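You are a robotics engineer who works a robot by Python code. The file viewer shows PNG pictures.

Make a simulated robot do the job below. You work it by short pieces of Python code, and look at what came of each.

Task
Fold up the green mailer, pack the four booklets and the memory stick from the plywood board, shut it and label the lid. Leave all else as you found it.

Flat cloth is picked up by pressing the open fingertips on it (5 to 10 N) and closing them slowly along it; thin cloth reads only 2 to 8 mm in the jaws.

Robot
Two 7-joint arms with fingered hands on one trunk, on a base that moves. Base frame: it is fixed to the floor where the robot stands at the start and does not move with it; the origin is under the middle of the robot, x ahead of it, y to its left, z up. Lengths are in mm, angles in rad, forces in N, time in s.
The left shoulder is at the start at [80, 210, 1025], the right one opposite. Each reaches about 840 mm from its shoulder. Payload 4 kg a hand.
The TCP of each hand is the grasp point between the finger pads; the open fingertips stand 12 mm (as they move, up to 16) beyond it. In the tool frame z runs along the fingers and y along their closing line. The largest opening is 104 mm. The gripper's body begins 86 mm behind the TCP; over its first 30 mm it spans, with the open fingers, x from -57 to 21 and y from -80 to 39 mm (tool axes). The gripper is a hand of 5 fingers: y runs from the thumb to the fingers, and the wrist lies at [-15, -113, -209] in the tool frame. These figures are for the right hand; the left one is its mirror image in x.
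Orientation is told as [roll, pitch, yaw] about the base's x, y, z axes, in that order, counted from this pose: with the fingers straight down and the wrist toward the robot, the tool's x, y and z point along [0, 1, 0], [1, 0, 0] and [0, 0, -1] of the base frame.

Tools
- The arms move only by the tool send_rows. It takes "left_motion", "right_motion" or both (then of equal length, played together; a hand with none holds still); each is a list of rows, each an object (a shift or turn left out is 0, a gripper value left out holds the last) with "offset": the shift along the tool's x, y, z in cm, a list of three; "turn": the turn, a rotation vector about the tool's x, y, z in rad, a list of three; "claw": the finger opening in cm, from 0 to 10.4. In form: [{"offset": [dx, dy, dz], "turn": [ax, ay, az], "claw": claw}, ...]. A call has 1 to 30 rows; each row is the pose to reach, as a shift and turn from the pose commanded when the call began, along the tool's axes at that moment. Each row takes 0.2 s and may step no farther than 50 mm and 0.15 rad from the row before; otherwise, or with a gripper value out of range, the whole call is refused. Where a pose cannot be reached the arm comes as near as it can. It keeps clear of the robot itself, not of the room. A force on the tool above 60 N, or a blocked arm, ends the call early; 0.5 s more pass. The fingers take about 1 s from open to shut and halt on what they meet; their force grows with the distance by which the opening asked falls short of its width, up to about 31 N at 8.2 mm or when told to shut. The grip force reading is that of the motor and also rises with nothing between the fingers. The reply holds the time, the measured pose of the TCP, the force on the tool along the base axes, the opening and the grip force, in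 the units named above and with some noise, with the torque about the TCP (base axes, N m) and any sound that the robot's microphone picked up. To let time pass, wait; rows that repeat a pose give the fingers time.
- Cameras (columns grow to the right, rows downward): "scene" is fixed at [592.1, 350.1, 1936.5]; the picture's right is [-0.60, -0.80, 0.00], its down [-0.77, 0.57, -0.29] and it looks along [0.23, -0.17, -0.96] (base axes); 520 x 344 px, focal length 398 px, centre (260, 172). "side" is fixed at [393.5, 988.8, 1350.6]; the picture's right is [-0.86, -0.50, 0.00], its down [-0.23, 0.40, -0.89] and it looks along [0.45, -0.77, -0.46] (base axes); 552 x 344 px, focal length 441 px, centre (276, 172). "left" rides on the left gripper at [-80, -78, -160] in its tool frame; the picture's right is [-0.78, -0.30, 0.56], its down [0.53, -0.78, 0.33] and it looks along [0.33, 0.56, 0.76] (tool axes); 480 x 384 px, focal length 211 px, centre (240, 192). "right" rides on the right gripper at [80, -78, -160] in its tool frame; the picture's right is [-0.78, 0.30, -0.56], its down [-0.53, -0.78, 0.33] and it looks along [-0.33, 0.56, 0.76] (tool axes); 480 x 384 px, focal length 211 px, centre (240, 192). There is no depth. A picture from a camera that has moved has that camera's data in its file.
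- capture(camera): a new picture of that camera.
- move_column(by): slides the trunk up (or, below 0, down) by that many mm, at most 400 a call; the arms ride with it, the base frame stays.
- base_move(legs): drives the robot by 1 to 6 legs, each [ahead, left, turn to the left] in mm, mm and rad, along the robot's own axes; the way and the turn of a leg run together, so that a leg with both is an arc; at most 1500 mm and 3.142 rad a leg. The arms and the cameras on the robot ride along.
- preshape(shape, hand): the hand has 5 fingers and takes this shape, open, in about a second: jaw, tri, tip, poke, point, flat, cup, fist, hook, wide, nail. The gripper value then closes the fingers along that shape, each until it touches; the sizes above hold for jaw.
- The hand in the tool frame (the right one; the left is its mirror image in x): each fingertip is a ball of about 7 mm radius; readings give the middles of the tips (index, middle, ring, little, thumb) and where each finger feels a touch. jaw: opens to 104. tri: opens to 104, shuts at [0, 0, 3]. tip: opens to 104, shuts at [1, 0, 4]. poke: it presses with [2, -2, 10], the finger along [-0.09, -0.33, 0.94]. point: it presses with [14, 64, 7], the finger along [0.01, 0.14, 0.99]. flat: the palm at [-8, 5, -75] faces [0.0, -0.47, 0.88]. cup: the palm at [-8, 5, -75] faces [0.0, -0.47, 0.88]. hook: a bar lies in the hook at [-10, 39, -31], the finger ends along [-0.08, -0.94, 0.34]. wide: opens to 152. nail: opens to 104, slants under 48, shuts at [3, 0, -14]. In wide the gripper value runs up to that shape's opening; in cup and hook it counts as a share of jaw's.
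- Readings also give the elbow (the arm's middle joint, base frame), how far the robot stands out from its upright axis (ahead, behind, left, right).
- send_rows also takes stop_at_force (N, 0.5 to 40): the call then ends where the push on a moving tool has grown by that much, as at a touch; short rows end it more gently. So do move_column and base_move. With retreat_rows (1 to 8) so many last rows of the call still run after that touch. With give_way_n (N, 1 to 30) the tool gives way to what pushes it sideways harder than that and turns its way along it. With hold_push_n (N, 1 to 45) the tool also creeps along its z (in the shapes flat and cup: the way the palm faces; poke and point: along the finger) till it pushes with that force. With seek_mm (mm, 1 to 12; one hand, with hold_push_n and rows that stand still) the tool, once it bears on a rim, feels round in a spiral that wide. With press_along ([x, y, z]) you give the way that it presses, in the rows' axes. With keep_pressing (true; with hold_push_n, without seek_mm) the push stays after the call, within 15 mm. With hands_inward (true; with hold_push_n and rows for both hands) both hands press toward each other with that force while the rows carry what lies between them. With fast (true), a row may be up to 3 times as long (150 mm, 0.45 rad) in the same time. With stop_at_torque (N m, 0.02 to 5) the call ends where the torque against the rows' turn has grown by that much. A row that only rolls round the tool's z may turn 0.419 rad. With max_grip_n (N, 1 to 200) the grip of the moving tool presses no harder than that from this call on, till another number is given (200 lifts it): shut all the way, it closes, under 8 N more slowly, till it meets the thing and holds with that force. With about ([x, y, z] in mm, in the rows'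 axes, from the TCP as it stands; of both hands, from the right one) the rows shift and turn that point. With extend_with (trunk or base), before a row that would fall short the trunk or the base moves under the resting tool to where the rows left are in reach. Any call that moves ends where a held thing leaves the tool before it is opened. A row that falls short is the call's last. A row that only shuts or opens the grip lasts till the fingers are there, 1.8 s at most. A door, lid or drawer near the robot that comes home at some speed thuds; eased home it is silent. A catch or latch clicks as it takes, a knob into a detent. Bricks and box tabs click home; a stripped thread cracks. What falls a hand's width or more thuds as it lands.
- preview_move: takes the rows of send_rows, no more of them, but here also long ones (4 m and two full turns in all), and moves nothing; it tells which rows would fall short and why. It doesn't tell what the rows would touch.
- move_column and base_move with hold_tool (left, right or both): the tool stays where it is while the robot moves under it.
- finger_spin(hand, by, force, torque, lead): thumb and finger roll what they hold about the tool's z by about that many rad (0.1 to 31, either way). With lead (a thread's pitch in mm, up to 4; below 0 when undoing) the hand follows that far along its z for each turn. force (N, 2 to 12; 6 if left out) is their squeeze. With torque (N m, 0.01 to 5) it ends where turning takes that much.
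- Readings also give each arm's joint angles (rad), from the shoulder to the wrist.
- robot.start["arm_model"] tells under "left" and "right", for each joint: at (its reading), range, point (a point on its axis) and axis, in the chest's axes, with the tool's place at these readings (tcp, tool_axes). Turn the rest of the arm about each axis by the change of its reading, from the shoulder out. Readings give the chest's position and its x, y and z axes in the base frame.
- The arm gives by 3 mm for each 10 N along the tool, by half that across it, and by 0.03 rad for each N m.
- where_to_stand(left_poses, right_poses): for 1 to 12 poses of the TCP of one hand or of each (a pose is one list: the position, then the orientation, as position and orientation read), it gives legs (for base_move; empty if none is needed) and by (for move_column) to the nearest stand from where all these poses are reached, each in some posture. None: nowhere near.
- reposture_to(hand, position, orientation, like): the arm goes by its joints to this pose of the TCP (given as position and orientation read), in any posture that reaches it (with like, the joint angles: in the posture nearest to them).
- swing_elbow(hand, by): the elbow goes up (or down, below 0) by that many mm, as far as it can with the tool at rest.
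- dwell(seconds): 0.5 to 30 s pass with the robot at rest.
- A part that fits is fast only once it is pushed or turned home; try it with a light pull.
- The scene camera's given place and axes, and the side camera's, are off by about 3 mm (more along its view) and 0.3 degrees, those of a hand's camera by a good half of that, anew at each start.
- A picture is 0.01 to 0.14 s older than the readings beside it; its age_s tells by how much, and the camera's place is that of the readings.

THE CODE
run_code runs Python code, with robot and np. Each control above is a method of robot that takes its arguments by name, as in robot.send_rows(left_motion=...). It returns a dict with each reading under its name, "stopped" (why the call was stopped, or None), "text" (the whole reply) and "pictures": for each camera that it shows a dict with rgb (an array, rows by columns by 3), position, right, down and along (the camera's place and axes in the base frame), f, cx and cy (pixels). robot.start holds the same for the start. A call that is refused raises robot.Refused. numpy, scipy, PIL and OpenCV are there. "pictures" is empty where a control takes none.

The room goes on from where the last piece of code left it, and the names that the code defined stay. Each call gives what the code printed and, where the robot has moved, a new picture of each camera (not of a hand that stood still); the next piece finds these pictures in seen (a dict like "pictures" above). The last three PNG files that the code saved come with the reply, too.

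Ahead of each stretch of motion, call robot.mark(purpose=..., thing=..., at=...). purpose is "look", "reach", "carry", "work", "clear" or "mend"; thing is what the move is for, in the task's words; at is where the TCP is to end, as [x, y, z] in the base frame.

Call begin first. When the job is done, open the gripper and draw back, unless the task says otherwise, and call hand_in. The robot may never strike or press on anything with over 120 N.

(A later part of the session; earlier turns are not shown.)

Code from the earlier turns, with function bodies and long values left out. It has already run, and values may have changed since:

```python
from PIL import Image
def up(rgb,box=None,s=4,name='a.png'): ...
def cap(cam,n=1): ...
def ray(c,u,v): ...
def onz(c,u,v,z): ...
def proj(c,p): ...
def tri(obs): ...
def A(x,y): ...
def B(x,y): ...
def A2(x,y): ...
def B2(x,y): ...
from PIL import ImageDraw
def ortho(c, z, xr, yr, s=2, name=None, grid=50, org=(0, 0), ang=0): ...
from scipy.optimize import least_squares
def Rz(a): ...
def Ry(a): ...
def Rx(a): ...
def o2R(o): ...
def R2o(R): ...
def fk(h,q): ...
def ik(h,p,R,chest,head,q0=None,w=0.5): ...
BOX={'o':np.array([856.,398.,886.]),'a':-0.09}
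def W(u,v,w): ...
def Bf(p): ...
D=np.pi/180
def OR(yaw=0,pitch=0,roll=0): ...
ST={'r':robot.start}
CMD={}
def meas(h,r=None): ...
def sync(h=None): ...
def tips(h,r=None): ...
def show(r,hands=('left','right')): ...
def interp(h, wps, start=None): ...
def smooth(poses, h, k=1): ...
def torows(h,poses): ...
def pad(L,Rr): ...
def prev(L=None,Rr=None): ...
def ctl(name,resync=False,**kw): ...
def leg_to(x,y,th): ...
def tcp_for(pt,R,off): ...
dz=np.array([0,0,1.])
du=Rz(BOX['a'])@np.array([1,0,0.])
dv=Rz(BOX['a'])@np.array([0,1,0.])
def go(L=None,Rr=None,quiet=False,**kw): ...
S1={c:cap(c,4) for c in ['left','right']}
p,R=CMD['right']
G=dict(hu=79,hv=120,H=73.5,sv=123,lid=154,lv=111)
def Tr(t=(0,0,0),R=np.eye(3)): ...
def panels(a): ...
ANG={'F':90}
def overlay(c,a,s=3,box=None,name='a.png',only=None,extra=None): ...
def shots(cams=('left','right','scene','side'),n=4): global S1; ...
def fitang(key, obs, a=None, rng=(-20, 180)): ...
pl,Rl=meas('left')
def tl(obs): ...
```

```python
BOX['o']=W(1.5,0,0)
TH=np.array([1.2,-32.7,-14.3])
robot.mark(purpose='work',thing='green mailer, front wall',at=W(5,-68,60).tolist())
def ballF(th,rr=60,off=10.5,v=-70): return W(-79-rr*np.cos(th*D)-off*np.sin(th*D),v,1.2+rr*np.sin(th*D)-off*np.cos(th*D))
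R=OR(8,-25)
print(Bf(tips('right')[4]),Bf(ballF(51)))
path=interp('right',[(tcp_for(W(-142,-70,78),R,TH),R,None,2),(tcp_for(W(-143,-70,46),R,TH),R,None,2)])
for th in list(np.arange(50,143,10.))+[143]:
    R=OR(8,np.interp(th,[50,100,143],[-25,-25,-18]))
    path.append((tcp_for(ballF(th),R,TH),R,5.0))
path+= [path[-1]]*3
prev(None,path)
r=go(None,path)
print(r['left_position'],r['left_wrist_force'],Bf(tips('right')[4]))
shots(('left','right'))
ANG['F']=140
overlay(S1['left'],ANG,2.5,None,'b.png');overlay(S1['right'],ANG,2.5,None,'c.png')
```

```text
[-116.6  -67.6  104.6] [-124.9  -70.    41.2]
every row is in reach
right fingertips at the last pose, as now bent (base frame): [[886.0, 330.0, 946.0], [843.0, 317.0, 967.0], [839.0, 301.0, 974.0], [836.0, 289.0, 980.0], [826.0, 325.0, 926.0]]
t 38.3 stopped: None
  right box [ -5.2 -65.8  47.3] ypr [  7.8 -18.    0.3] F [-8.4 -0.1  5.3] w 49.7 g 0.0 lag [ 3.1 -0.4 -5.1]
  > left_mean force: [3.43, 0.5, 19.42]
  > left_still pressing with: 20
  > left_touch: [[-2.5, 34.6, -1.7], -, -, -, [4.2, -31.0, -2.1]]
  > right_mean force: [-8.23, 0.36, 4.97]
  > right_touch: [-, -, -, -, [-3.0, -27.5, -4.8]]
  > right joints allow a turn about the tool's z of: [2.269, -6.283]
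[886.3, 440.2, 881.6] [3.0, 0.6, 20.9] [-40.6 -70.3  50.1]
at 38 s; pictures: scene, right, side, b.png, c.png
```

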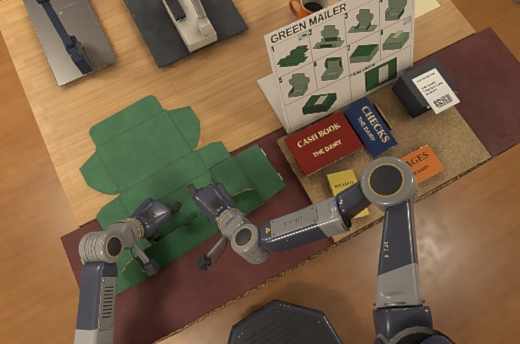

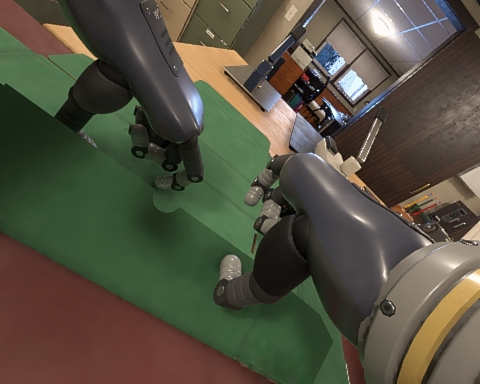

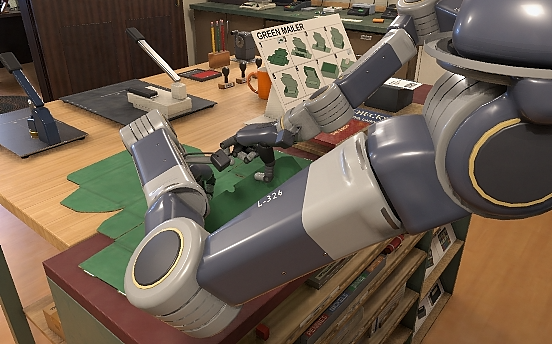

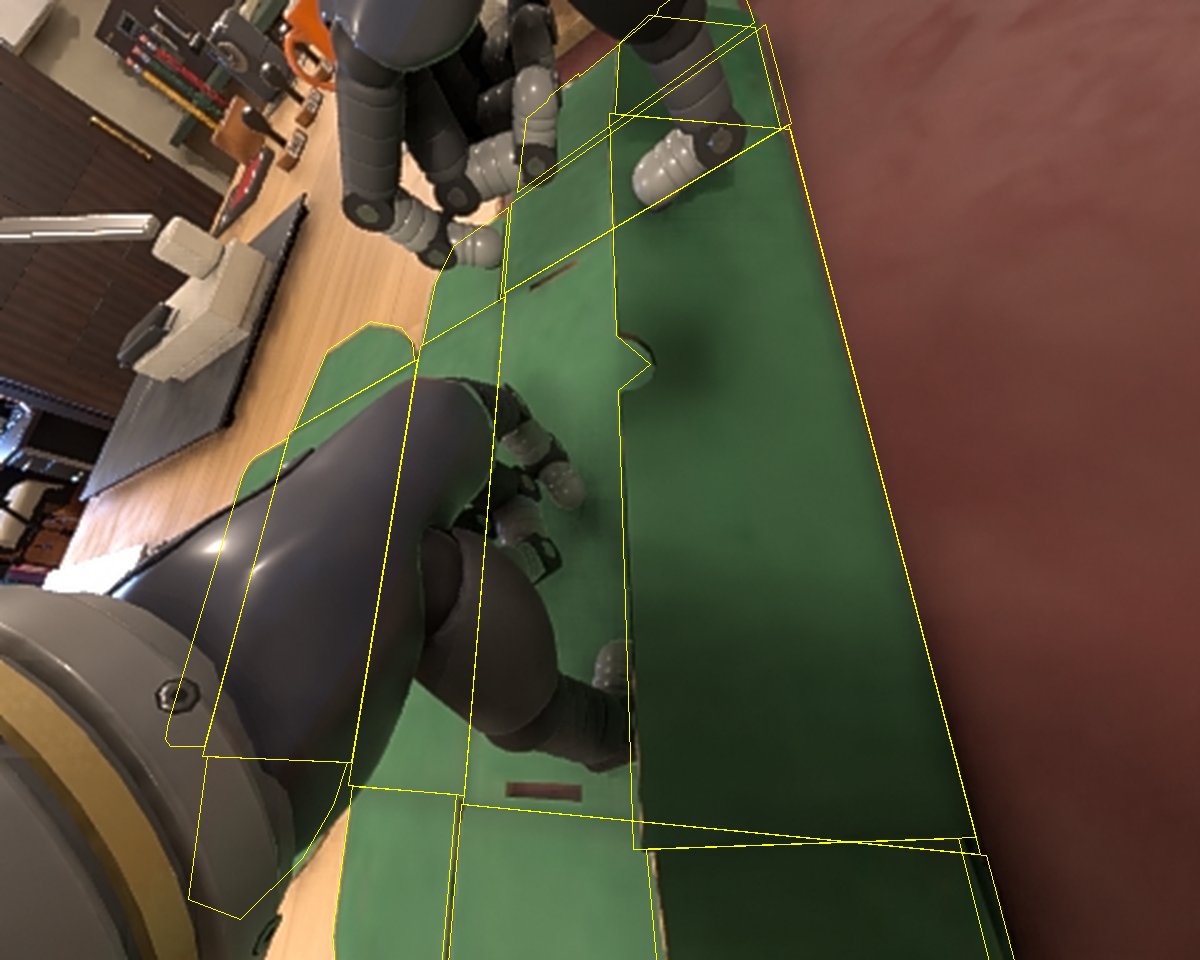

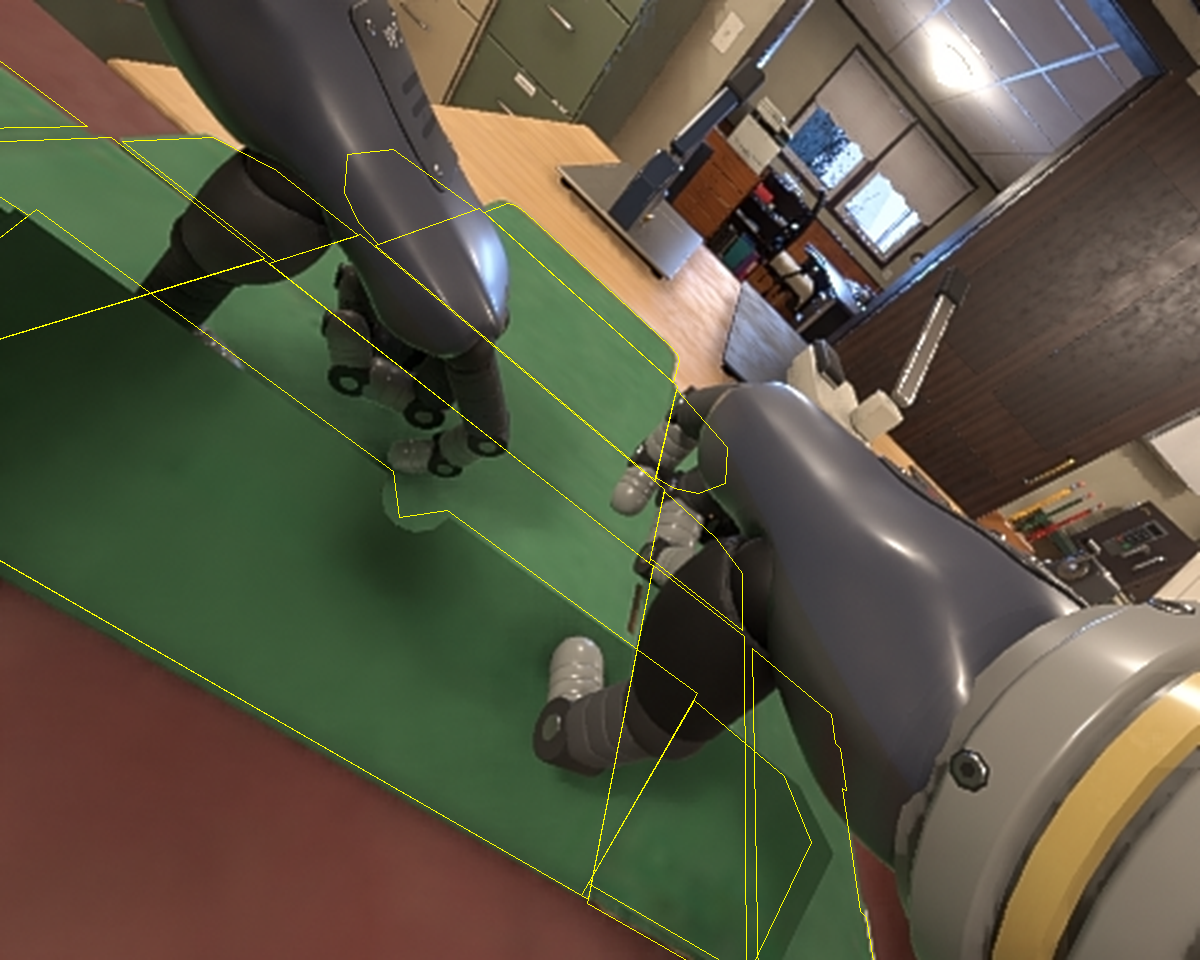

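```python
robot.mark(purpose='clear',thing='green mailer, front wall',at=W(-60,-100,120).tolist())
path=[(tcp_for(ballF(th),OR(8,-20),TH),OR(8,-20),5.0) for th in (128,112,96)]
path+=interp('right',[(tcp_for(W(-108,-75,78),OR(12,-20),TH),OR(12,-20),None,1),(tcp_for(W(-95,-105,112),OR(25,-18),TH),OR(25,-18),None,2)],start=path[-1][:2])
r=go(None,path)
shots(('left','right','scene'))
ANG['F']=85
overlay(S1['left'],ANG,2.5,None,'b.png');overlay(S1['right'],ANG,2.5,None,'c.png')
```

```text
t 40.0 stopped: None
  right box [-64.6 -90.6 110.5] ypr [ 25.3 -18.3  -0.3] F [ 0.2 -1.1  0.4] w 49.6 g 0.0 lag [ 2.3 -0.5 -2. ]
  > left_still pressing with: 20
  > left_touch: [[-2.8, 33.1, -1.0], -, -, -, [4.1, -30.7, -2.6]]
  > right joints allow a turn about the tool's z of: [2.094, 0.0]
at 40 s; pictures: scene, right, side, b.png, c.png
```

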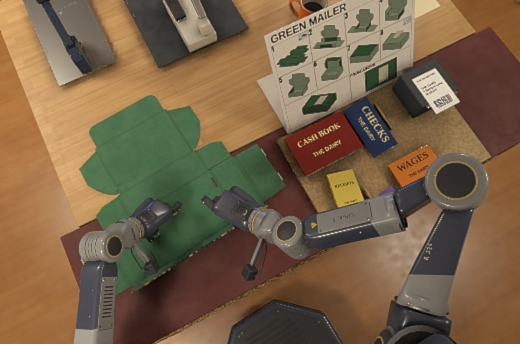

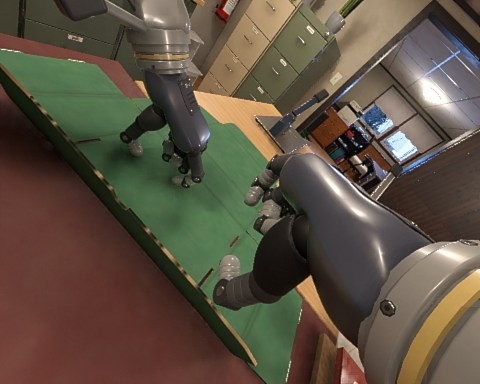

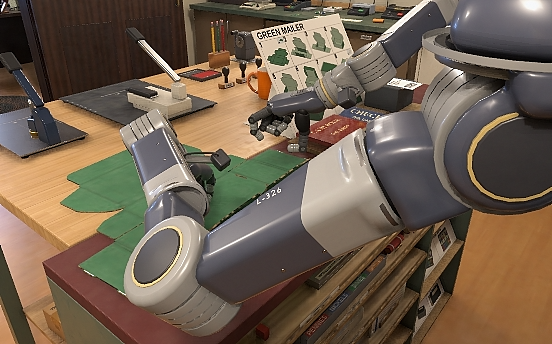

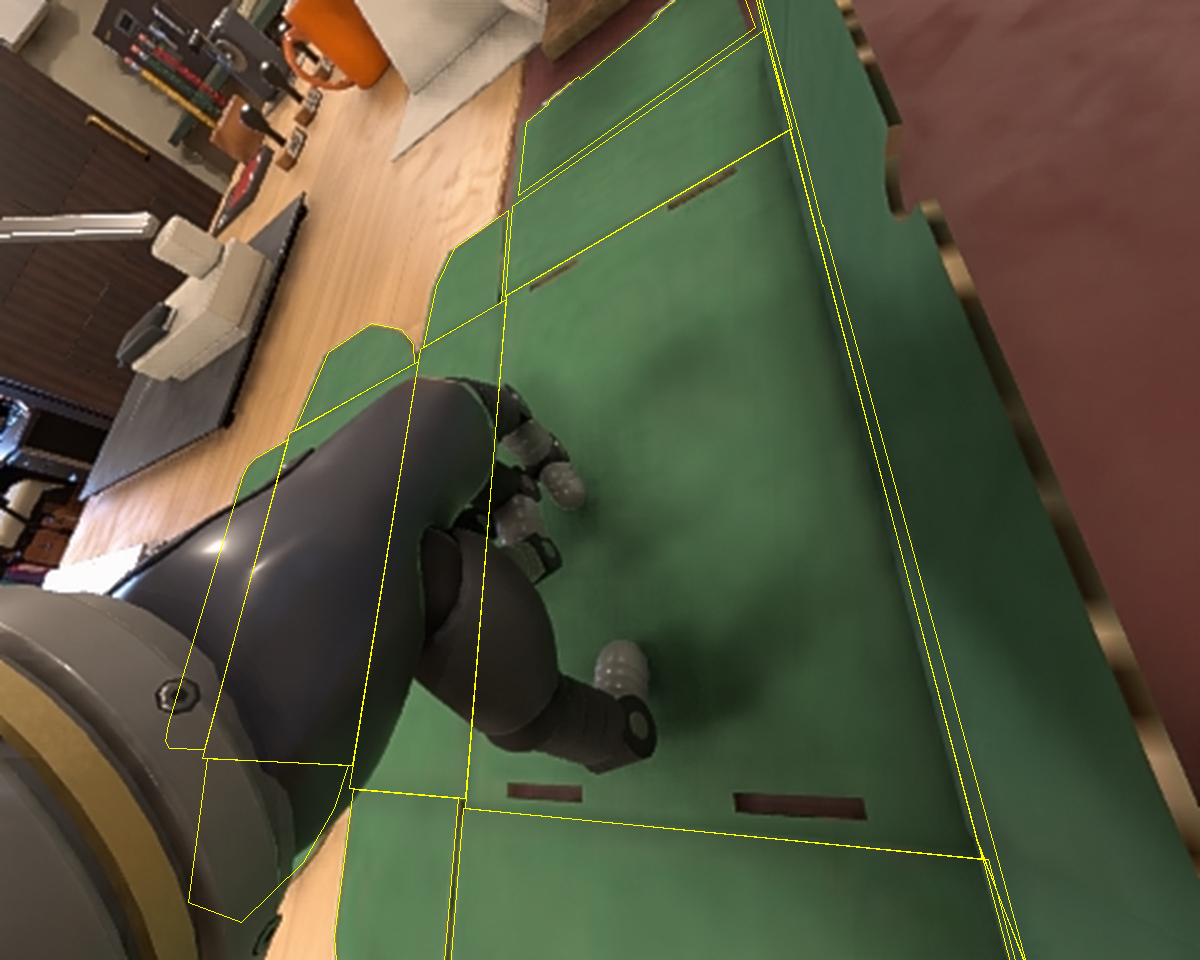

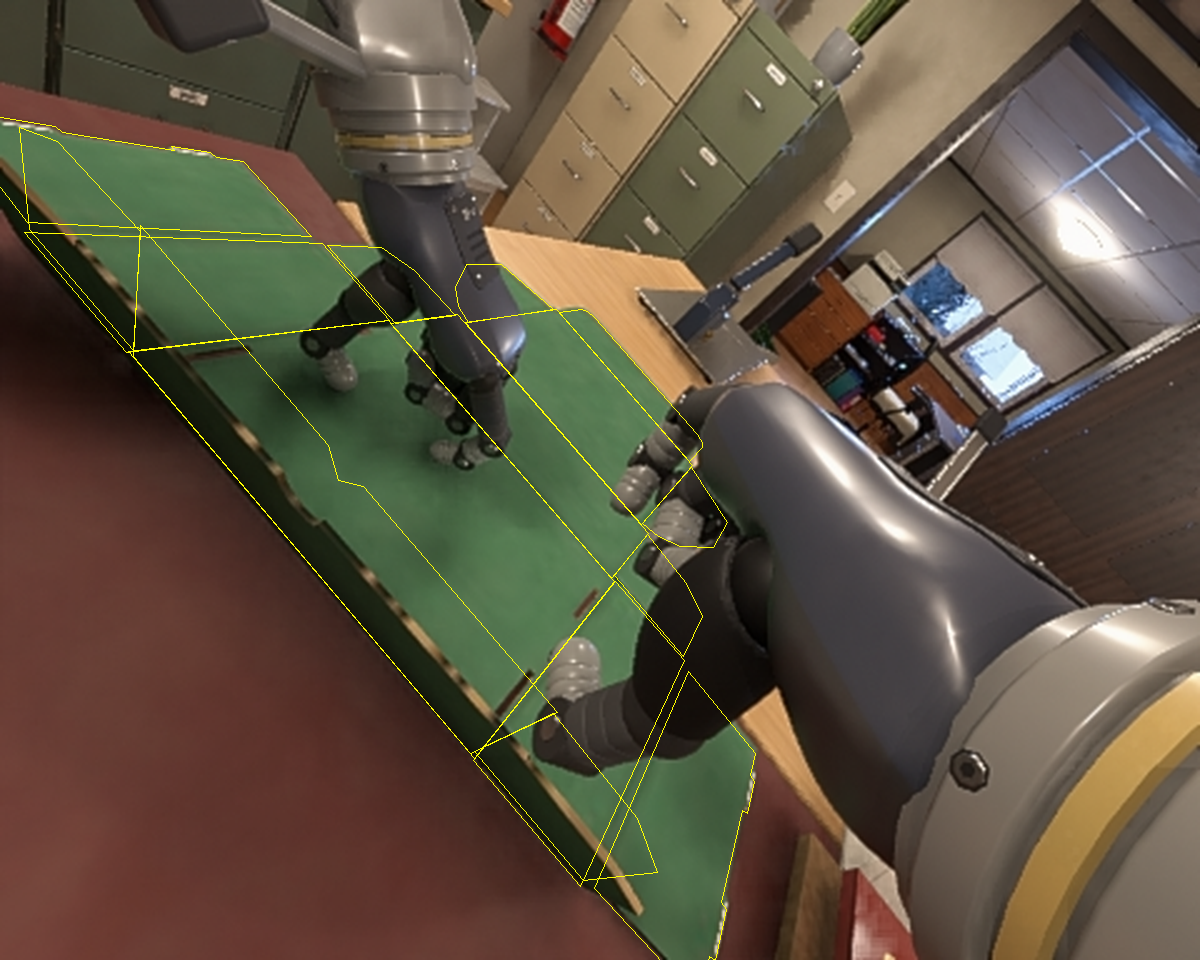

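```python
print(fitang('F',[(S1['left'],897/2.5,124/2.5,'F',2),(S1['left'],932/2.5,203/2.5,'F',4)]))
print(fitang('F',[(S1['right'],637/2.5,912/2.5,'eFR',2)]))
print(fitang('F',[(S1['right'],317/2.5,522/2.5,'F',2),(S1['right'],275/2.5,467/2.5,'F',4)]))
print(ST['r']['text'])
up(S1['left']['rgb'],(330,0,480,200),6,'a.png')
```

```text
(np.float64(71.5), np.float64(3.5091690779566327))
(np.float64(69.0), np.float64(0.4218892868280306))
(np.float64(69.0), np.float64(2.7902707962295494))
time_s: 40.0
left_position: [886.5, 439.8, 881.7]
left_orientation: [0.011, -0.016, -1.305]
left_wrist_force: [3.0, 0.0, 21.1]
left_still pressing with: 20
left_moment: [-0.2, -0.02, 0.09]
left_width: 54.7
left_gripper_force: 0.1
left_shape: nail
left_fingertips: [[-0.3, 34.2, -8.6], [10.1, -4.1, -47.3], [25.3, -7.2, -55.3], [36.8, -8.0, -61.4], [1.1, -35.8, -10.9]]
left_touch: [[-2.8, 33.1, -1.0], -, -, -, [4.1, -30.7, -2.6]]
left_joint angles: [0.456, 1.023, -1.199, 1.114, 1.354, -1.105, -0.77]
left_elbow: [635.2, 743.6, 1064.5]
right_position: [797.7, 308.0, 991.5]
right_orientation: [-0.005, -0.319, 0.367]
right_wrist_force: [0.1, -1.1, 0.4]
right_moment: [0.03, -0.03, 0.01]
right_width: 49.6
right_gripper_force: 0.0
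right_shape: nail
right_fingertips: [[1.0, 31.1, -13.5], [-9.3, -3.9, -47.6], [-25.5, -7.0, -55.2], [-37.3, -8.2, -62.3], [0.9, -32.9, -12.8]]
right_joint angles: [0.768, 1.773, -2.016, 2.023, 0.372, -0.646, 1.595]
right_elbow: [537.8, -12.8, 1296.4]
right joints allow a turn about the tool's z of: [2.094, 0.0]
trunk travel left (down, up): [-599.0, 241.0]
robot x, y, heading: [305.7, 435.5, -0.1]
stands out: [643.0, 270.0, 415.0, 499.0]
chest position: [305.7, 437.0, 1225.7]
chest axes: [[0.9952, -0.0975, -0.0011], [0.0975, 0.9952, 0.0002], [0.0011, -0.0003, 1.0]]
at 40 s; pictures: a.png
```

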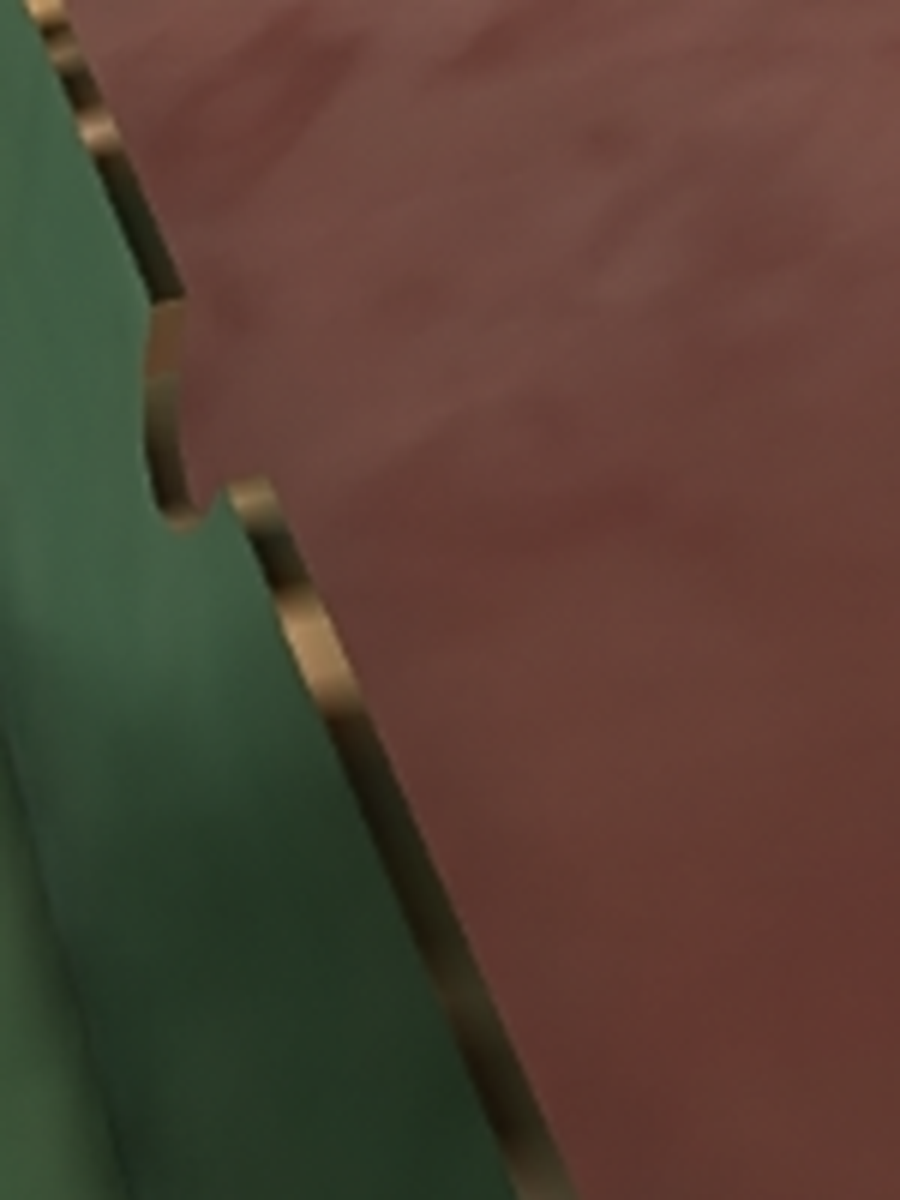

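```python
ANG['F']=70
robot.mark(purpose='reach',thing='green mailer, base',at=W(-12,-45,14).tolist())
sync('left'); p,R=CMD['left']; CMD['left']=(p-dz*6,R)
L=interp('left',[(W(10,40,18),OR(-68),6.0,2),(W(0,5,28),OR(-58),9.0,3),(W(-12,-45,22),OR(-50),10.4,3),(W(-12,-45,15),None,None,1)])
Rr=interp('right',[(W(-30,-190,135),OR(10,-10),5.0,4),(W(60,-215,110),OR(0,0),5.0,5)])
L=smooth(L,'left');Rr=smooth(Rr,'right')
prev(L,Rr)
r=go(L,Rr)
r=go(interp('left',[(None,None,None,3)]),hold_push_n=5)
```

```text
every row is in reach
left fingertips at the last pose, as now bent (base frame): [[869.0, 323.0, 898.0], [855.0, 358.0, 936.0], [866.0, 370.0, 944.0], [876.0, 378.0, 950.0], [830.0, 380.0, 901.0]]
right fingertips at the last pose, as now bent (base frame): [[942.0, 173.0, 1005.0], [906.0, 166.0, 1039.0], [902.0, 150.0, 1047.0], [900.0, 138.0, 1054.0], [878.0, 178.0, 1005.0]]
t 43.6 stopped: None
  left box [-13.5 -44.1  11.1] ypr [-50.1   0.8  -0.5] F [-0.4  1.7  4.2] w 92.0 g 0.0 lag [ 1.5 -0.9  3.9]
  right box [  60.  -215.6  110.8] ypr [ 0.  -0.2 -0. ] F [-0.1 -0.7  0.6] w 49.6 g 0.0 lag [ 0.   0.6 -0.8]
  > left_touch: [[-0.2, 59.1, 6.8], -, -, -, [0.3, -60.3, 8.5]]
  > left joints allow a turn about the tool's z of: [1.396, -2.443]
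  > right joints allow a turn about the tool's z of: [2.094, -1.745]
t 44.8 stopped: None
  left box [-12.7 -46.1  11.5] ypr [-50.2   0.4  -0.4] F [ 1.9 -1.1  5.2] w 89.5 g 0.1 lag [ 0.7  1.1 -1.6]
  > left_mean force: [1.29, 0.62, 4.3]
  > left_touch: [[-1.9, 59.0, 7.6], -, -, -, -]
  > right_mean force: [0.33, 0.07, 0.23]
  > left joints allow a turn about the tool's z of: [1.396, -2.443]
at 45 s; pictures: scene, right, left, side
```

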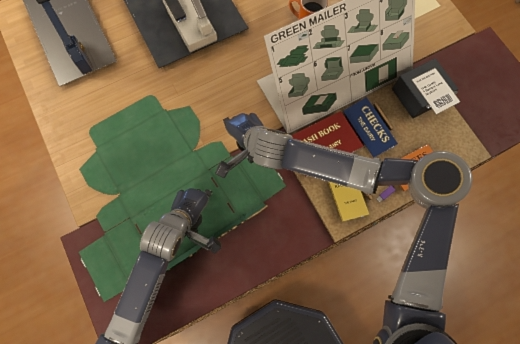

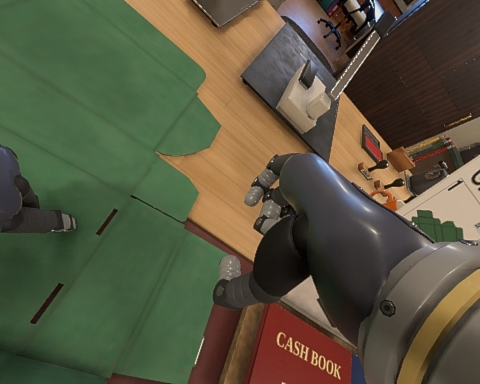

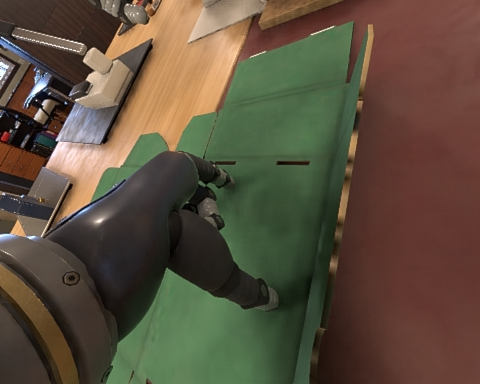

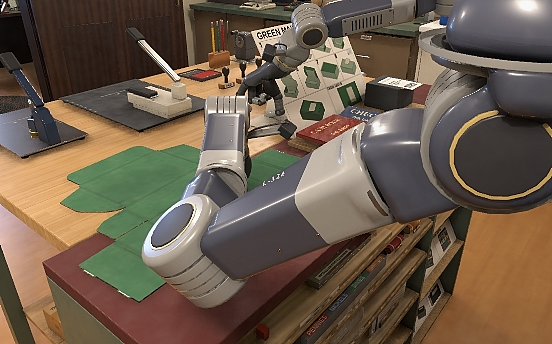

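```python
print(r['left_fingertips'],[Bf(t) for t in tips('left')[[0,4]]], Bf(CMD['left'][0]), r['left_moment'])
shots(('left','right','scene'))
overlay(S1['left'],ANG,2.5,None,'b.png');overlay(S1['right'],ANG,2.5,None,'c.png')
```

```text
[[-0.1, 56.0, 3.3], [10.1, -4.1, -47.3], [25.3, -7.2, -55.3], [36.8, -8.0, -61.4], [-0.2, -59.3, 1.3]] [array([ 23.1, -89.2,   7.8]), array([-50.8,  -0.7,  10.6])] [-12.  -45.    9.9] [-0.27, -0.2, 0.03]
at 48 s; pictures: b.png, c.png
```

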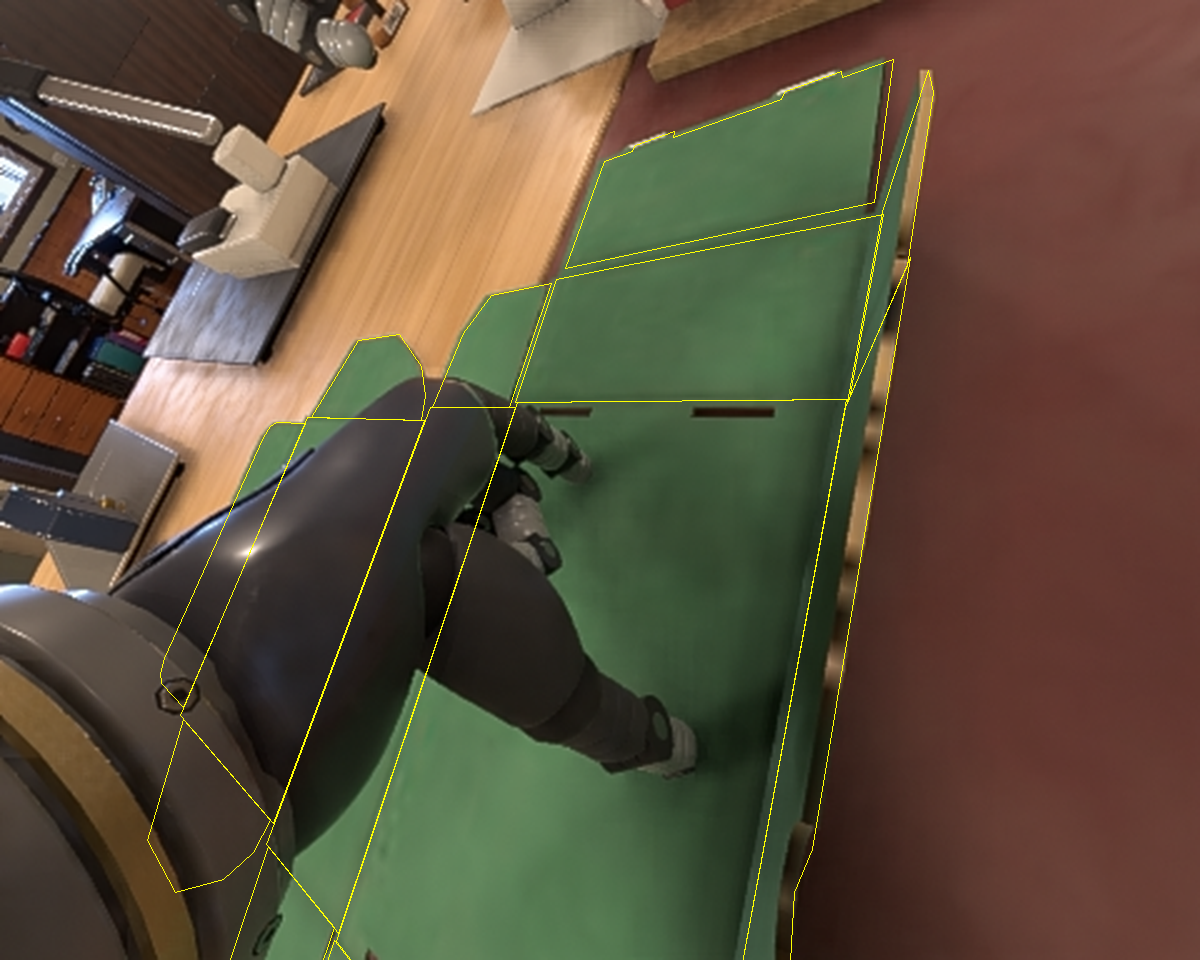

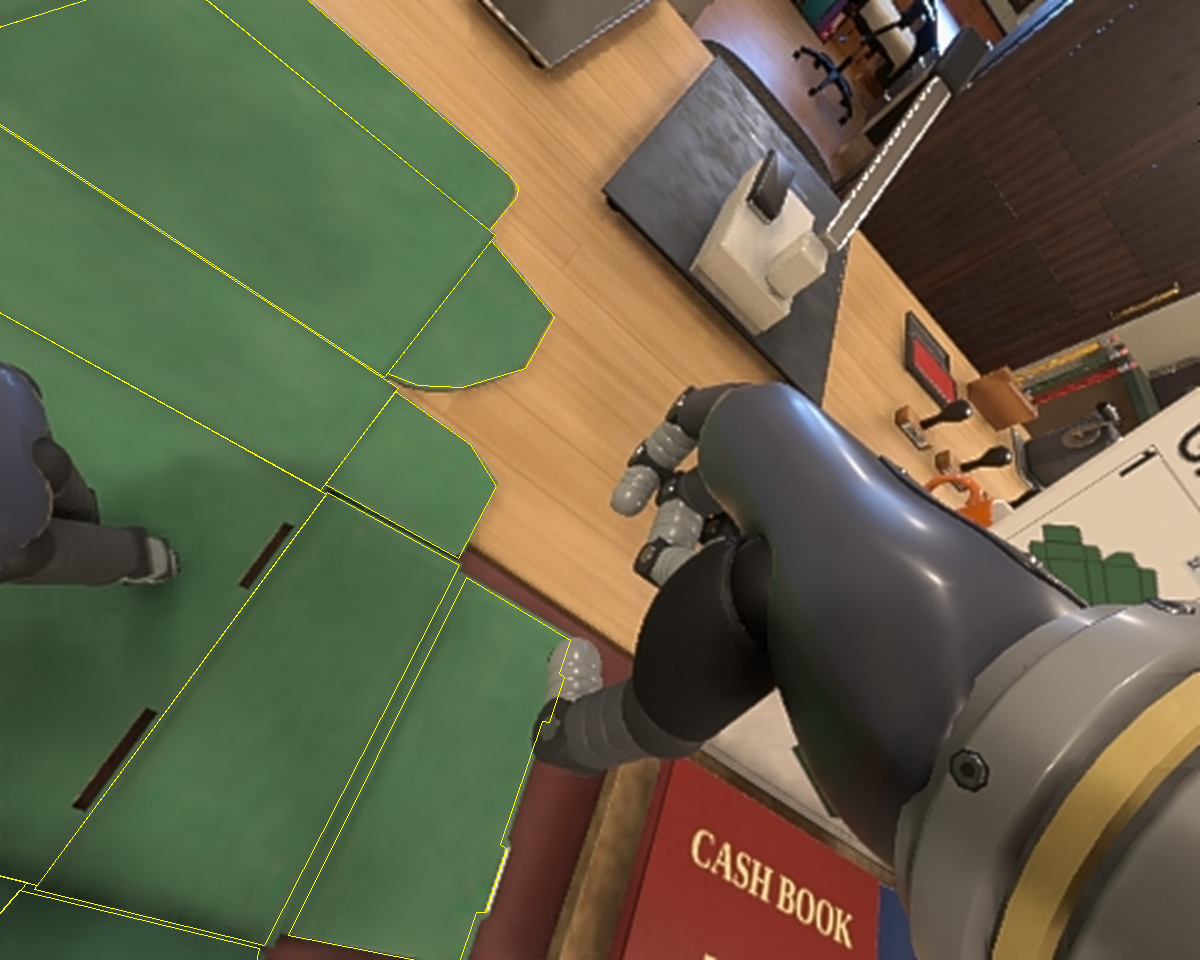

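```python
robot.mark(purpose='carry',thing='green mailer',at=W(-137,22,11).tolist())
p,R=CMD['left']; R=OR(-50,-0.9)
path=[(p,R,10.4),(p,R,10.4)]
for s in [0.03,0.1,0.22,0.37,0.53,0.69,0.83,0.93,0.985,1,1]:
    path.append((p+(-125*du+67*dv)*s,R,10.4))
r=go(path,hold_push_n=8)
BOX['o']=W(-125,67,0)
shots(('left','right','scene'))
overlay(S1['left'],ANG,2.5,None,'b.png');overlay(S1['right'],ANG,2.5,None,'c.png');overlay(S1['scene'],ANG,4,(40,80,340,344),'a.png')
```

```text
t 50.5 stopped: None
  left box [-138.6   21.7   12. ] ypr [-50.2  -0.3  -0.2] F [ 3.6 -1.8  7.6] w 86.8 g 0.1 lag [ 1.6  0.3 -2.2]
  > left_touch: [[-2.3, 55.1, 10.6], -, -, -, [-3.1, -58.8, 8.9]]
  > left joints allow a turn about the tool's z of: [3.316, -1.396]
at 51 s; pictures: scene, left, side, b.png, c.png, a.png
```

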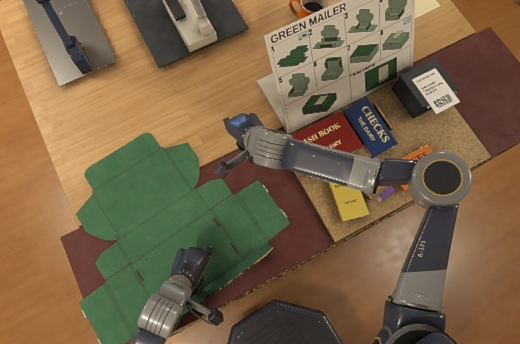

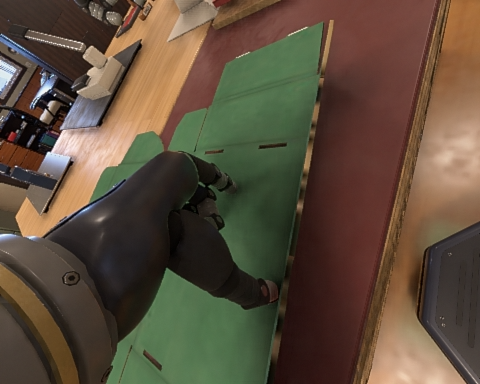

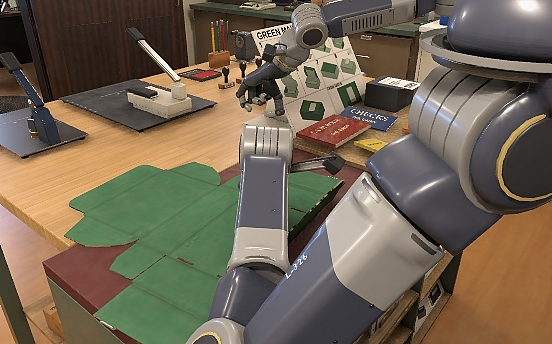

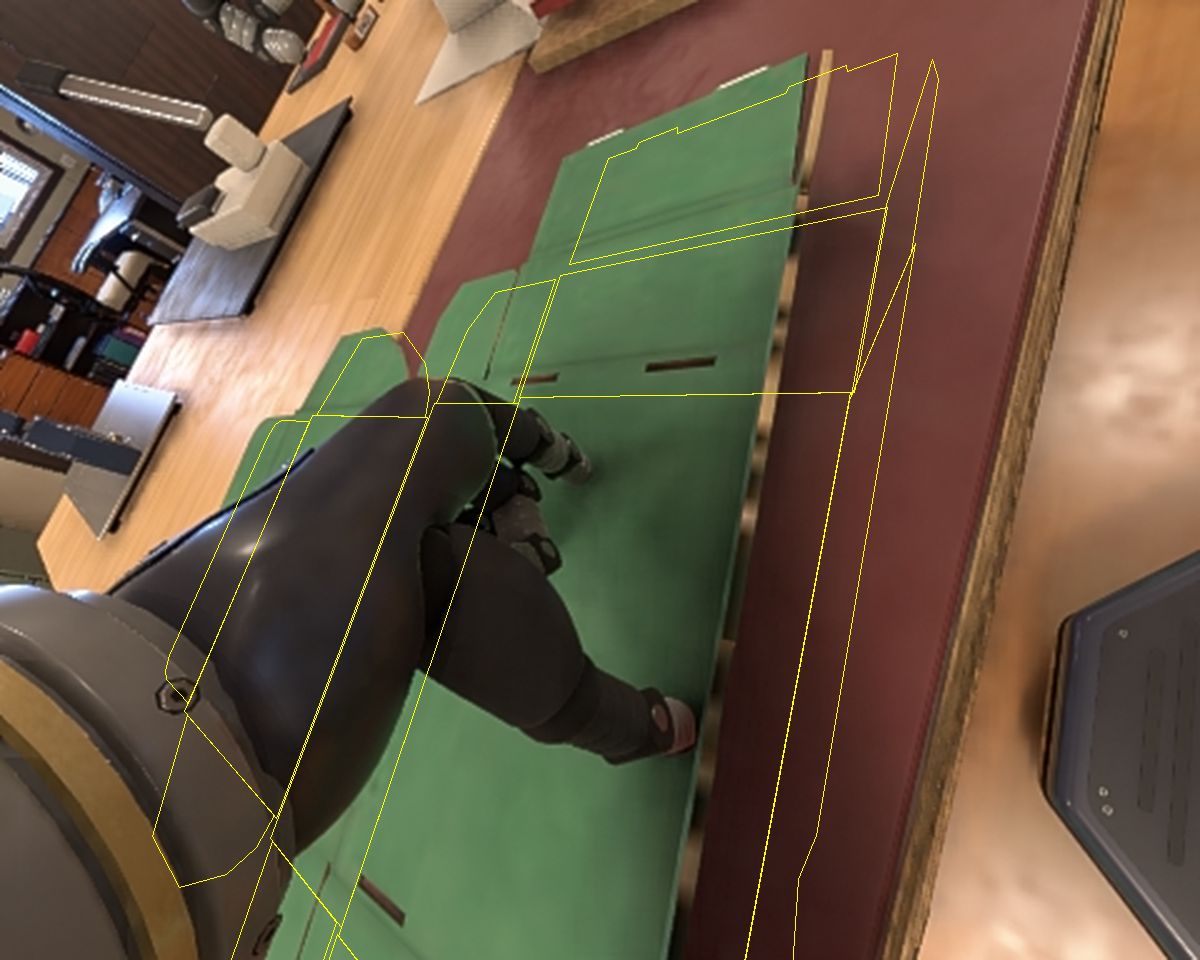

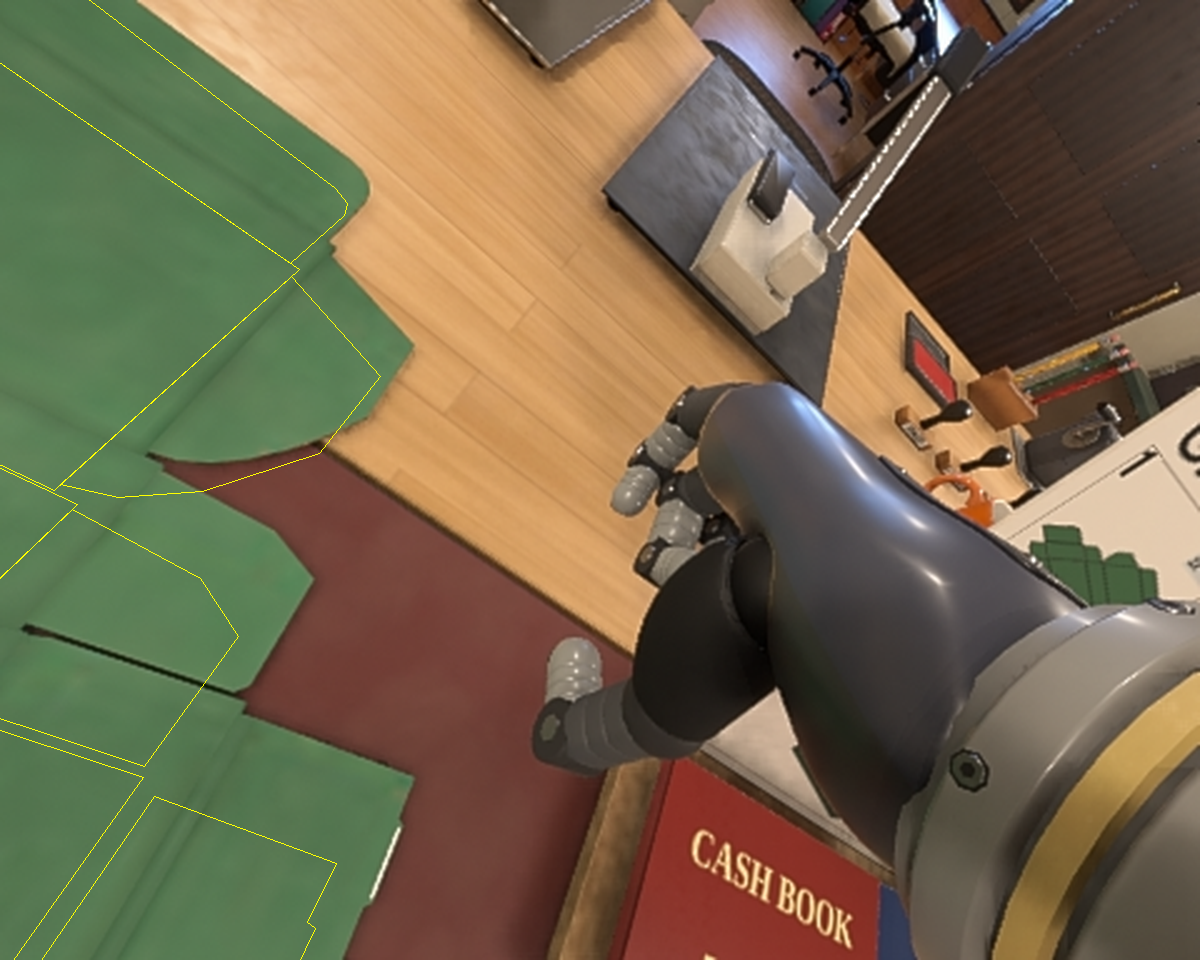

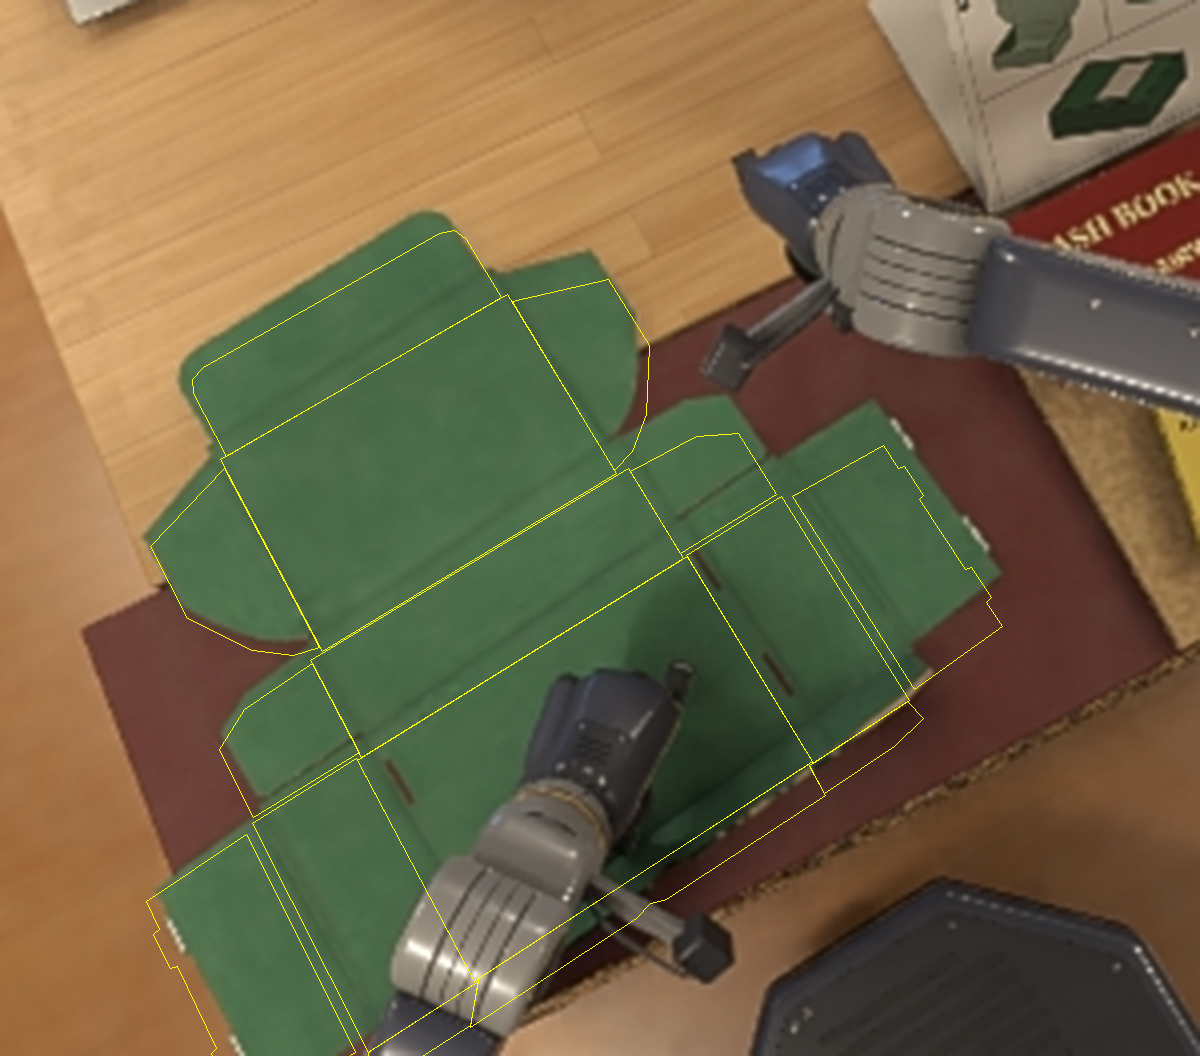

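```python
def fitbox(obs,keys=(),apply=True,free=(1,1,1)):
    # obs: (cam,u,v,point) with point a box-frame xyz or (panel,index)
    o0,a0=BOX['o'].copy(),BOX['a']
    def res(x):
        a=dict(ANG); a.update({k:x[3+i] for i,k in enumerate(keys)}); P_=panels(a); out=[]
        for c,u,v,pt in obs:
            q=P_[pt[0]][pt[1]] if isinstance(pt[0],str) else np.array(pt,float)
            Pw=o0+Rz(a0)@np.array([x[0]*free[0],x[1]*free[1],0])+Rz(a0+x[2]*D*free[2])@q
            out+=list(proj(c,Pw)-[u,v])
        return np.r_[out,1e-3*x[:3]]
    s=least_squares(res,np.r_[0,0,0,[ANG.get(k,0) for k in keys]].astype(float))
    print('shift',s.x[:3],dict(zip(keys,s.x[3:].round(1))),'res',s.fun[:-3].round(1))
    if apply:
        global du,dv
        BOX['o']=o0+Rz(a0)@np.array([s.x[0],s.x[1],0]); BOX['a']=a0+s.x[2]*D
        ANG.update({k:float(s.x[3+i]) for i,k in enumerate(keys)})
        du=Rz(BOX['a'])@np.array([1,0,0.]); dv=Rz(BOX['a'])@np.array([0,1,0.])
    return s.x
def ob(cam,s,lst,box=(0,0)): return [(S1[cam],box[0]+x/s,box[1]+y/s,pt) for x,y,pt in lst]
fitbox(ob('right',2.5,[(25,628,(81.5,-120,1.2)),(313,578,('eBR',2)),(413,777,('IR',10)),(413,345,('fR',4))])+ob('left',2.5,[(563,158,('IR',10)),(808,55,('IR',1)),(380,327,('fR',4))]))
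overlay(S1['left'],ANG,2.5,None,'b.png');overlay(S1['scene'],ANG,4,(40,80,340,344),'a.png')
ortho(S1['right'],882.5,(50,400),(-300,50),3,'c.png',org=BOX['o'],ang=BOX['a'],grid=20)
print(BOX,[Bf(t) for t in tips('left')[[0,4]]],Bf(ST['r']['chest position']))
```

```text
shift [ 23.9 -18.6   2.5] {} res [ -0.4  -2.5   0.4   1.5   0.4   0.8   1.9   1.    2.4  -0.9   2.6  -2.
 -13.8   3.2]
{'o': array([771.7, 449.3, 881. ]), 'a': np.float64(-0.029770285888609034)} [array([ -7.6, -65.7,   8.1]), array([-72.8,  16.7,   9.3])] [-462.7  -25.8  344.8]
at 51 s; pictures: b.png, a.png, c.png
```

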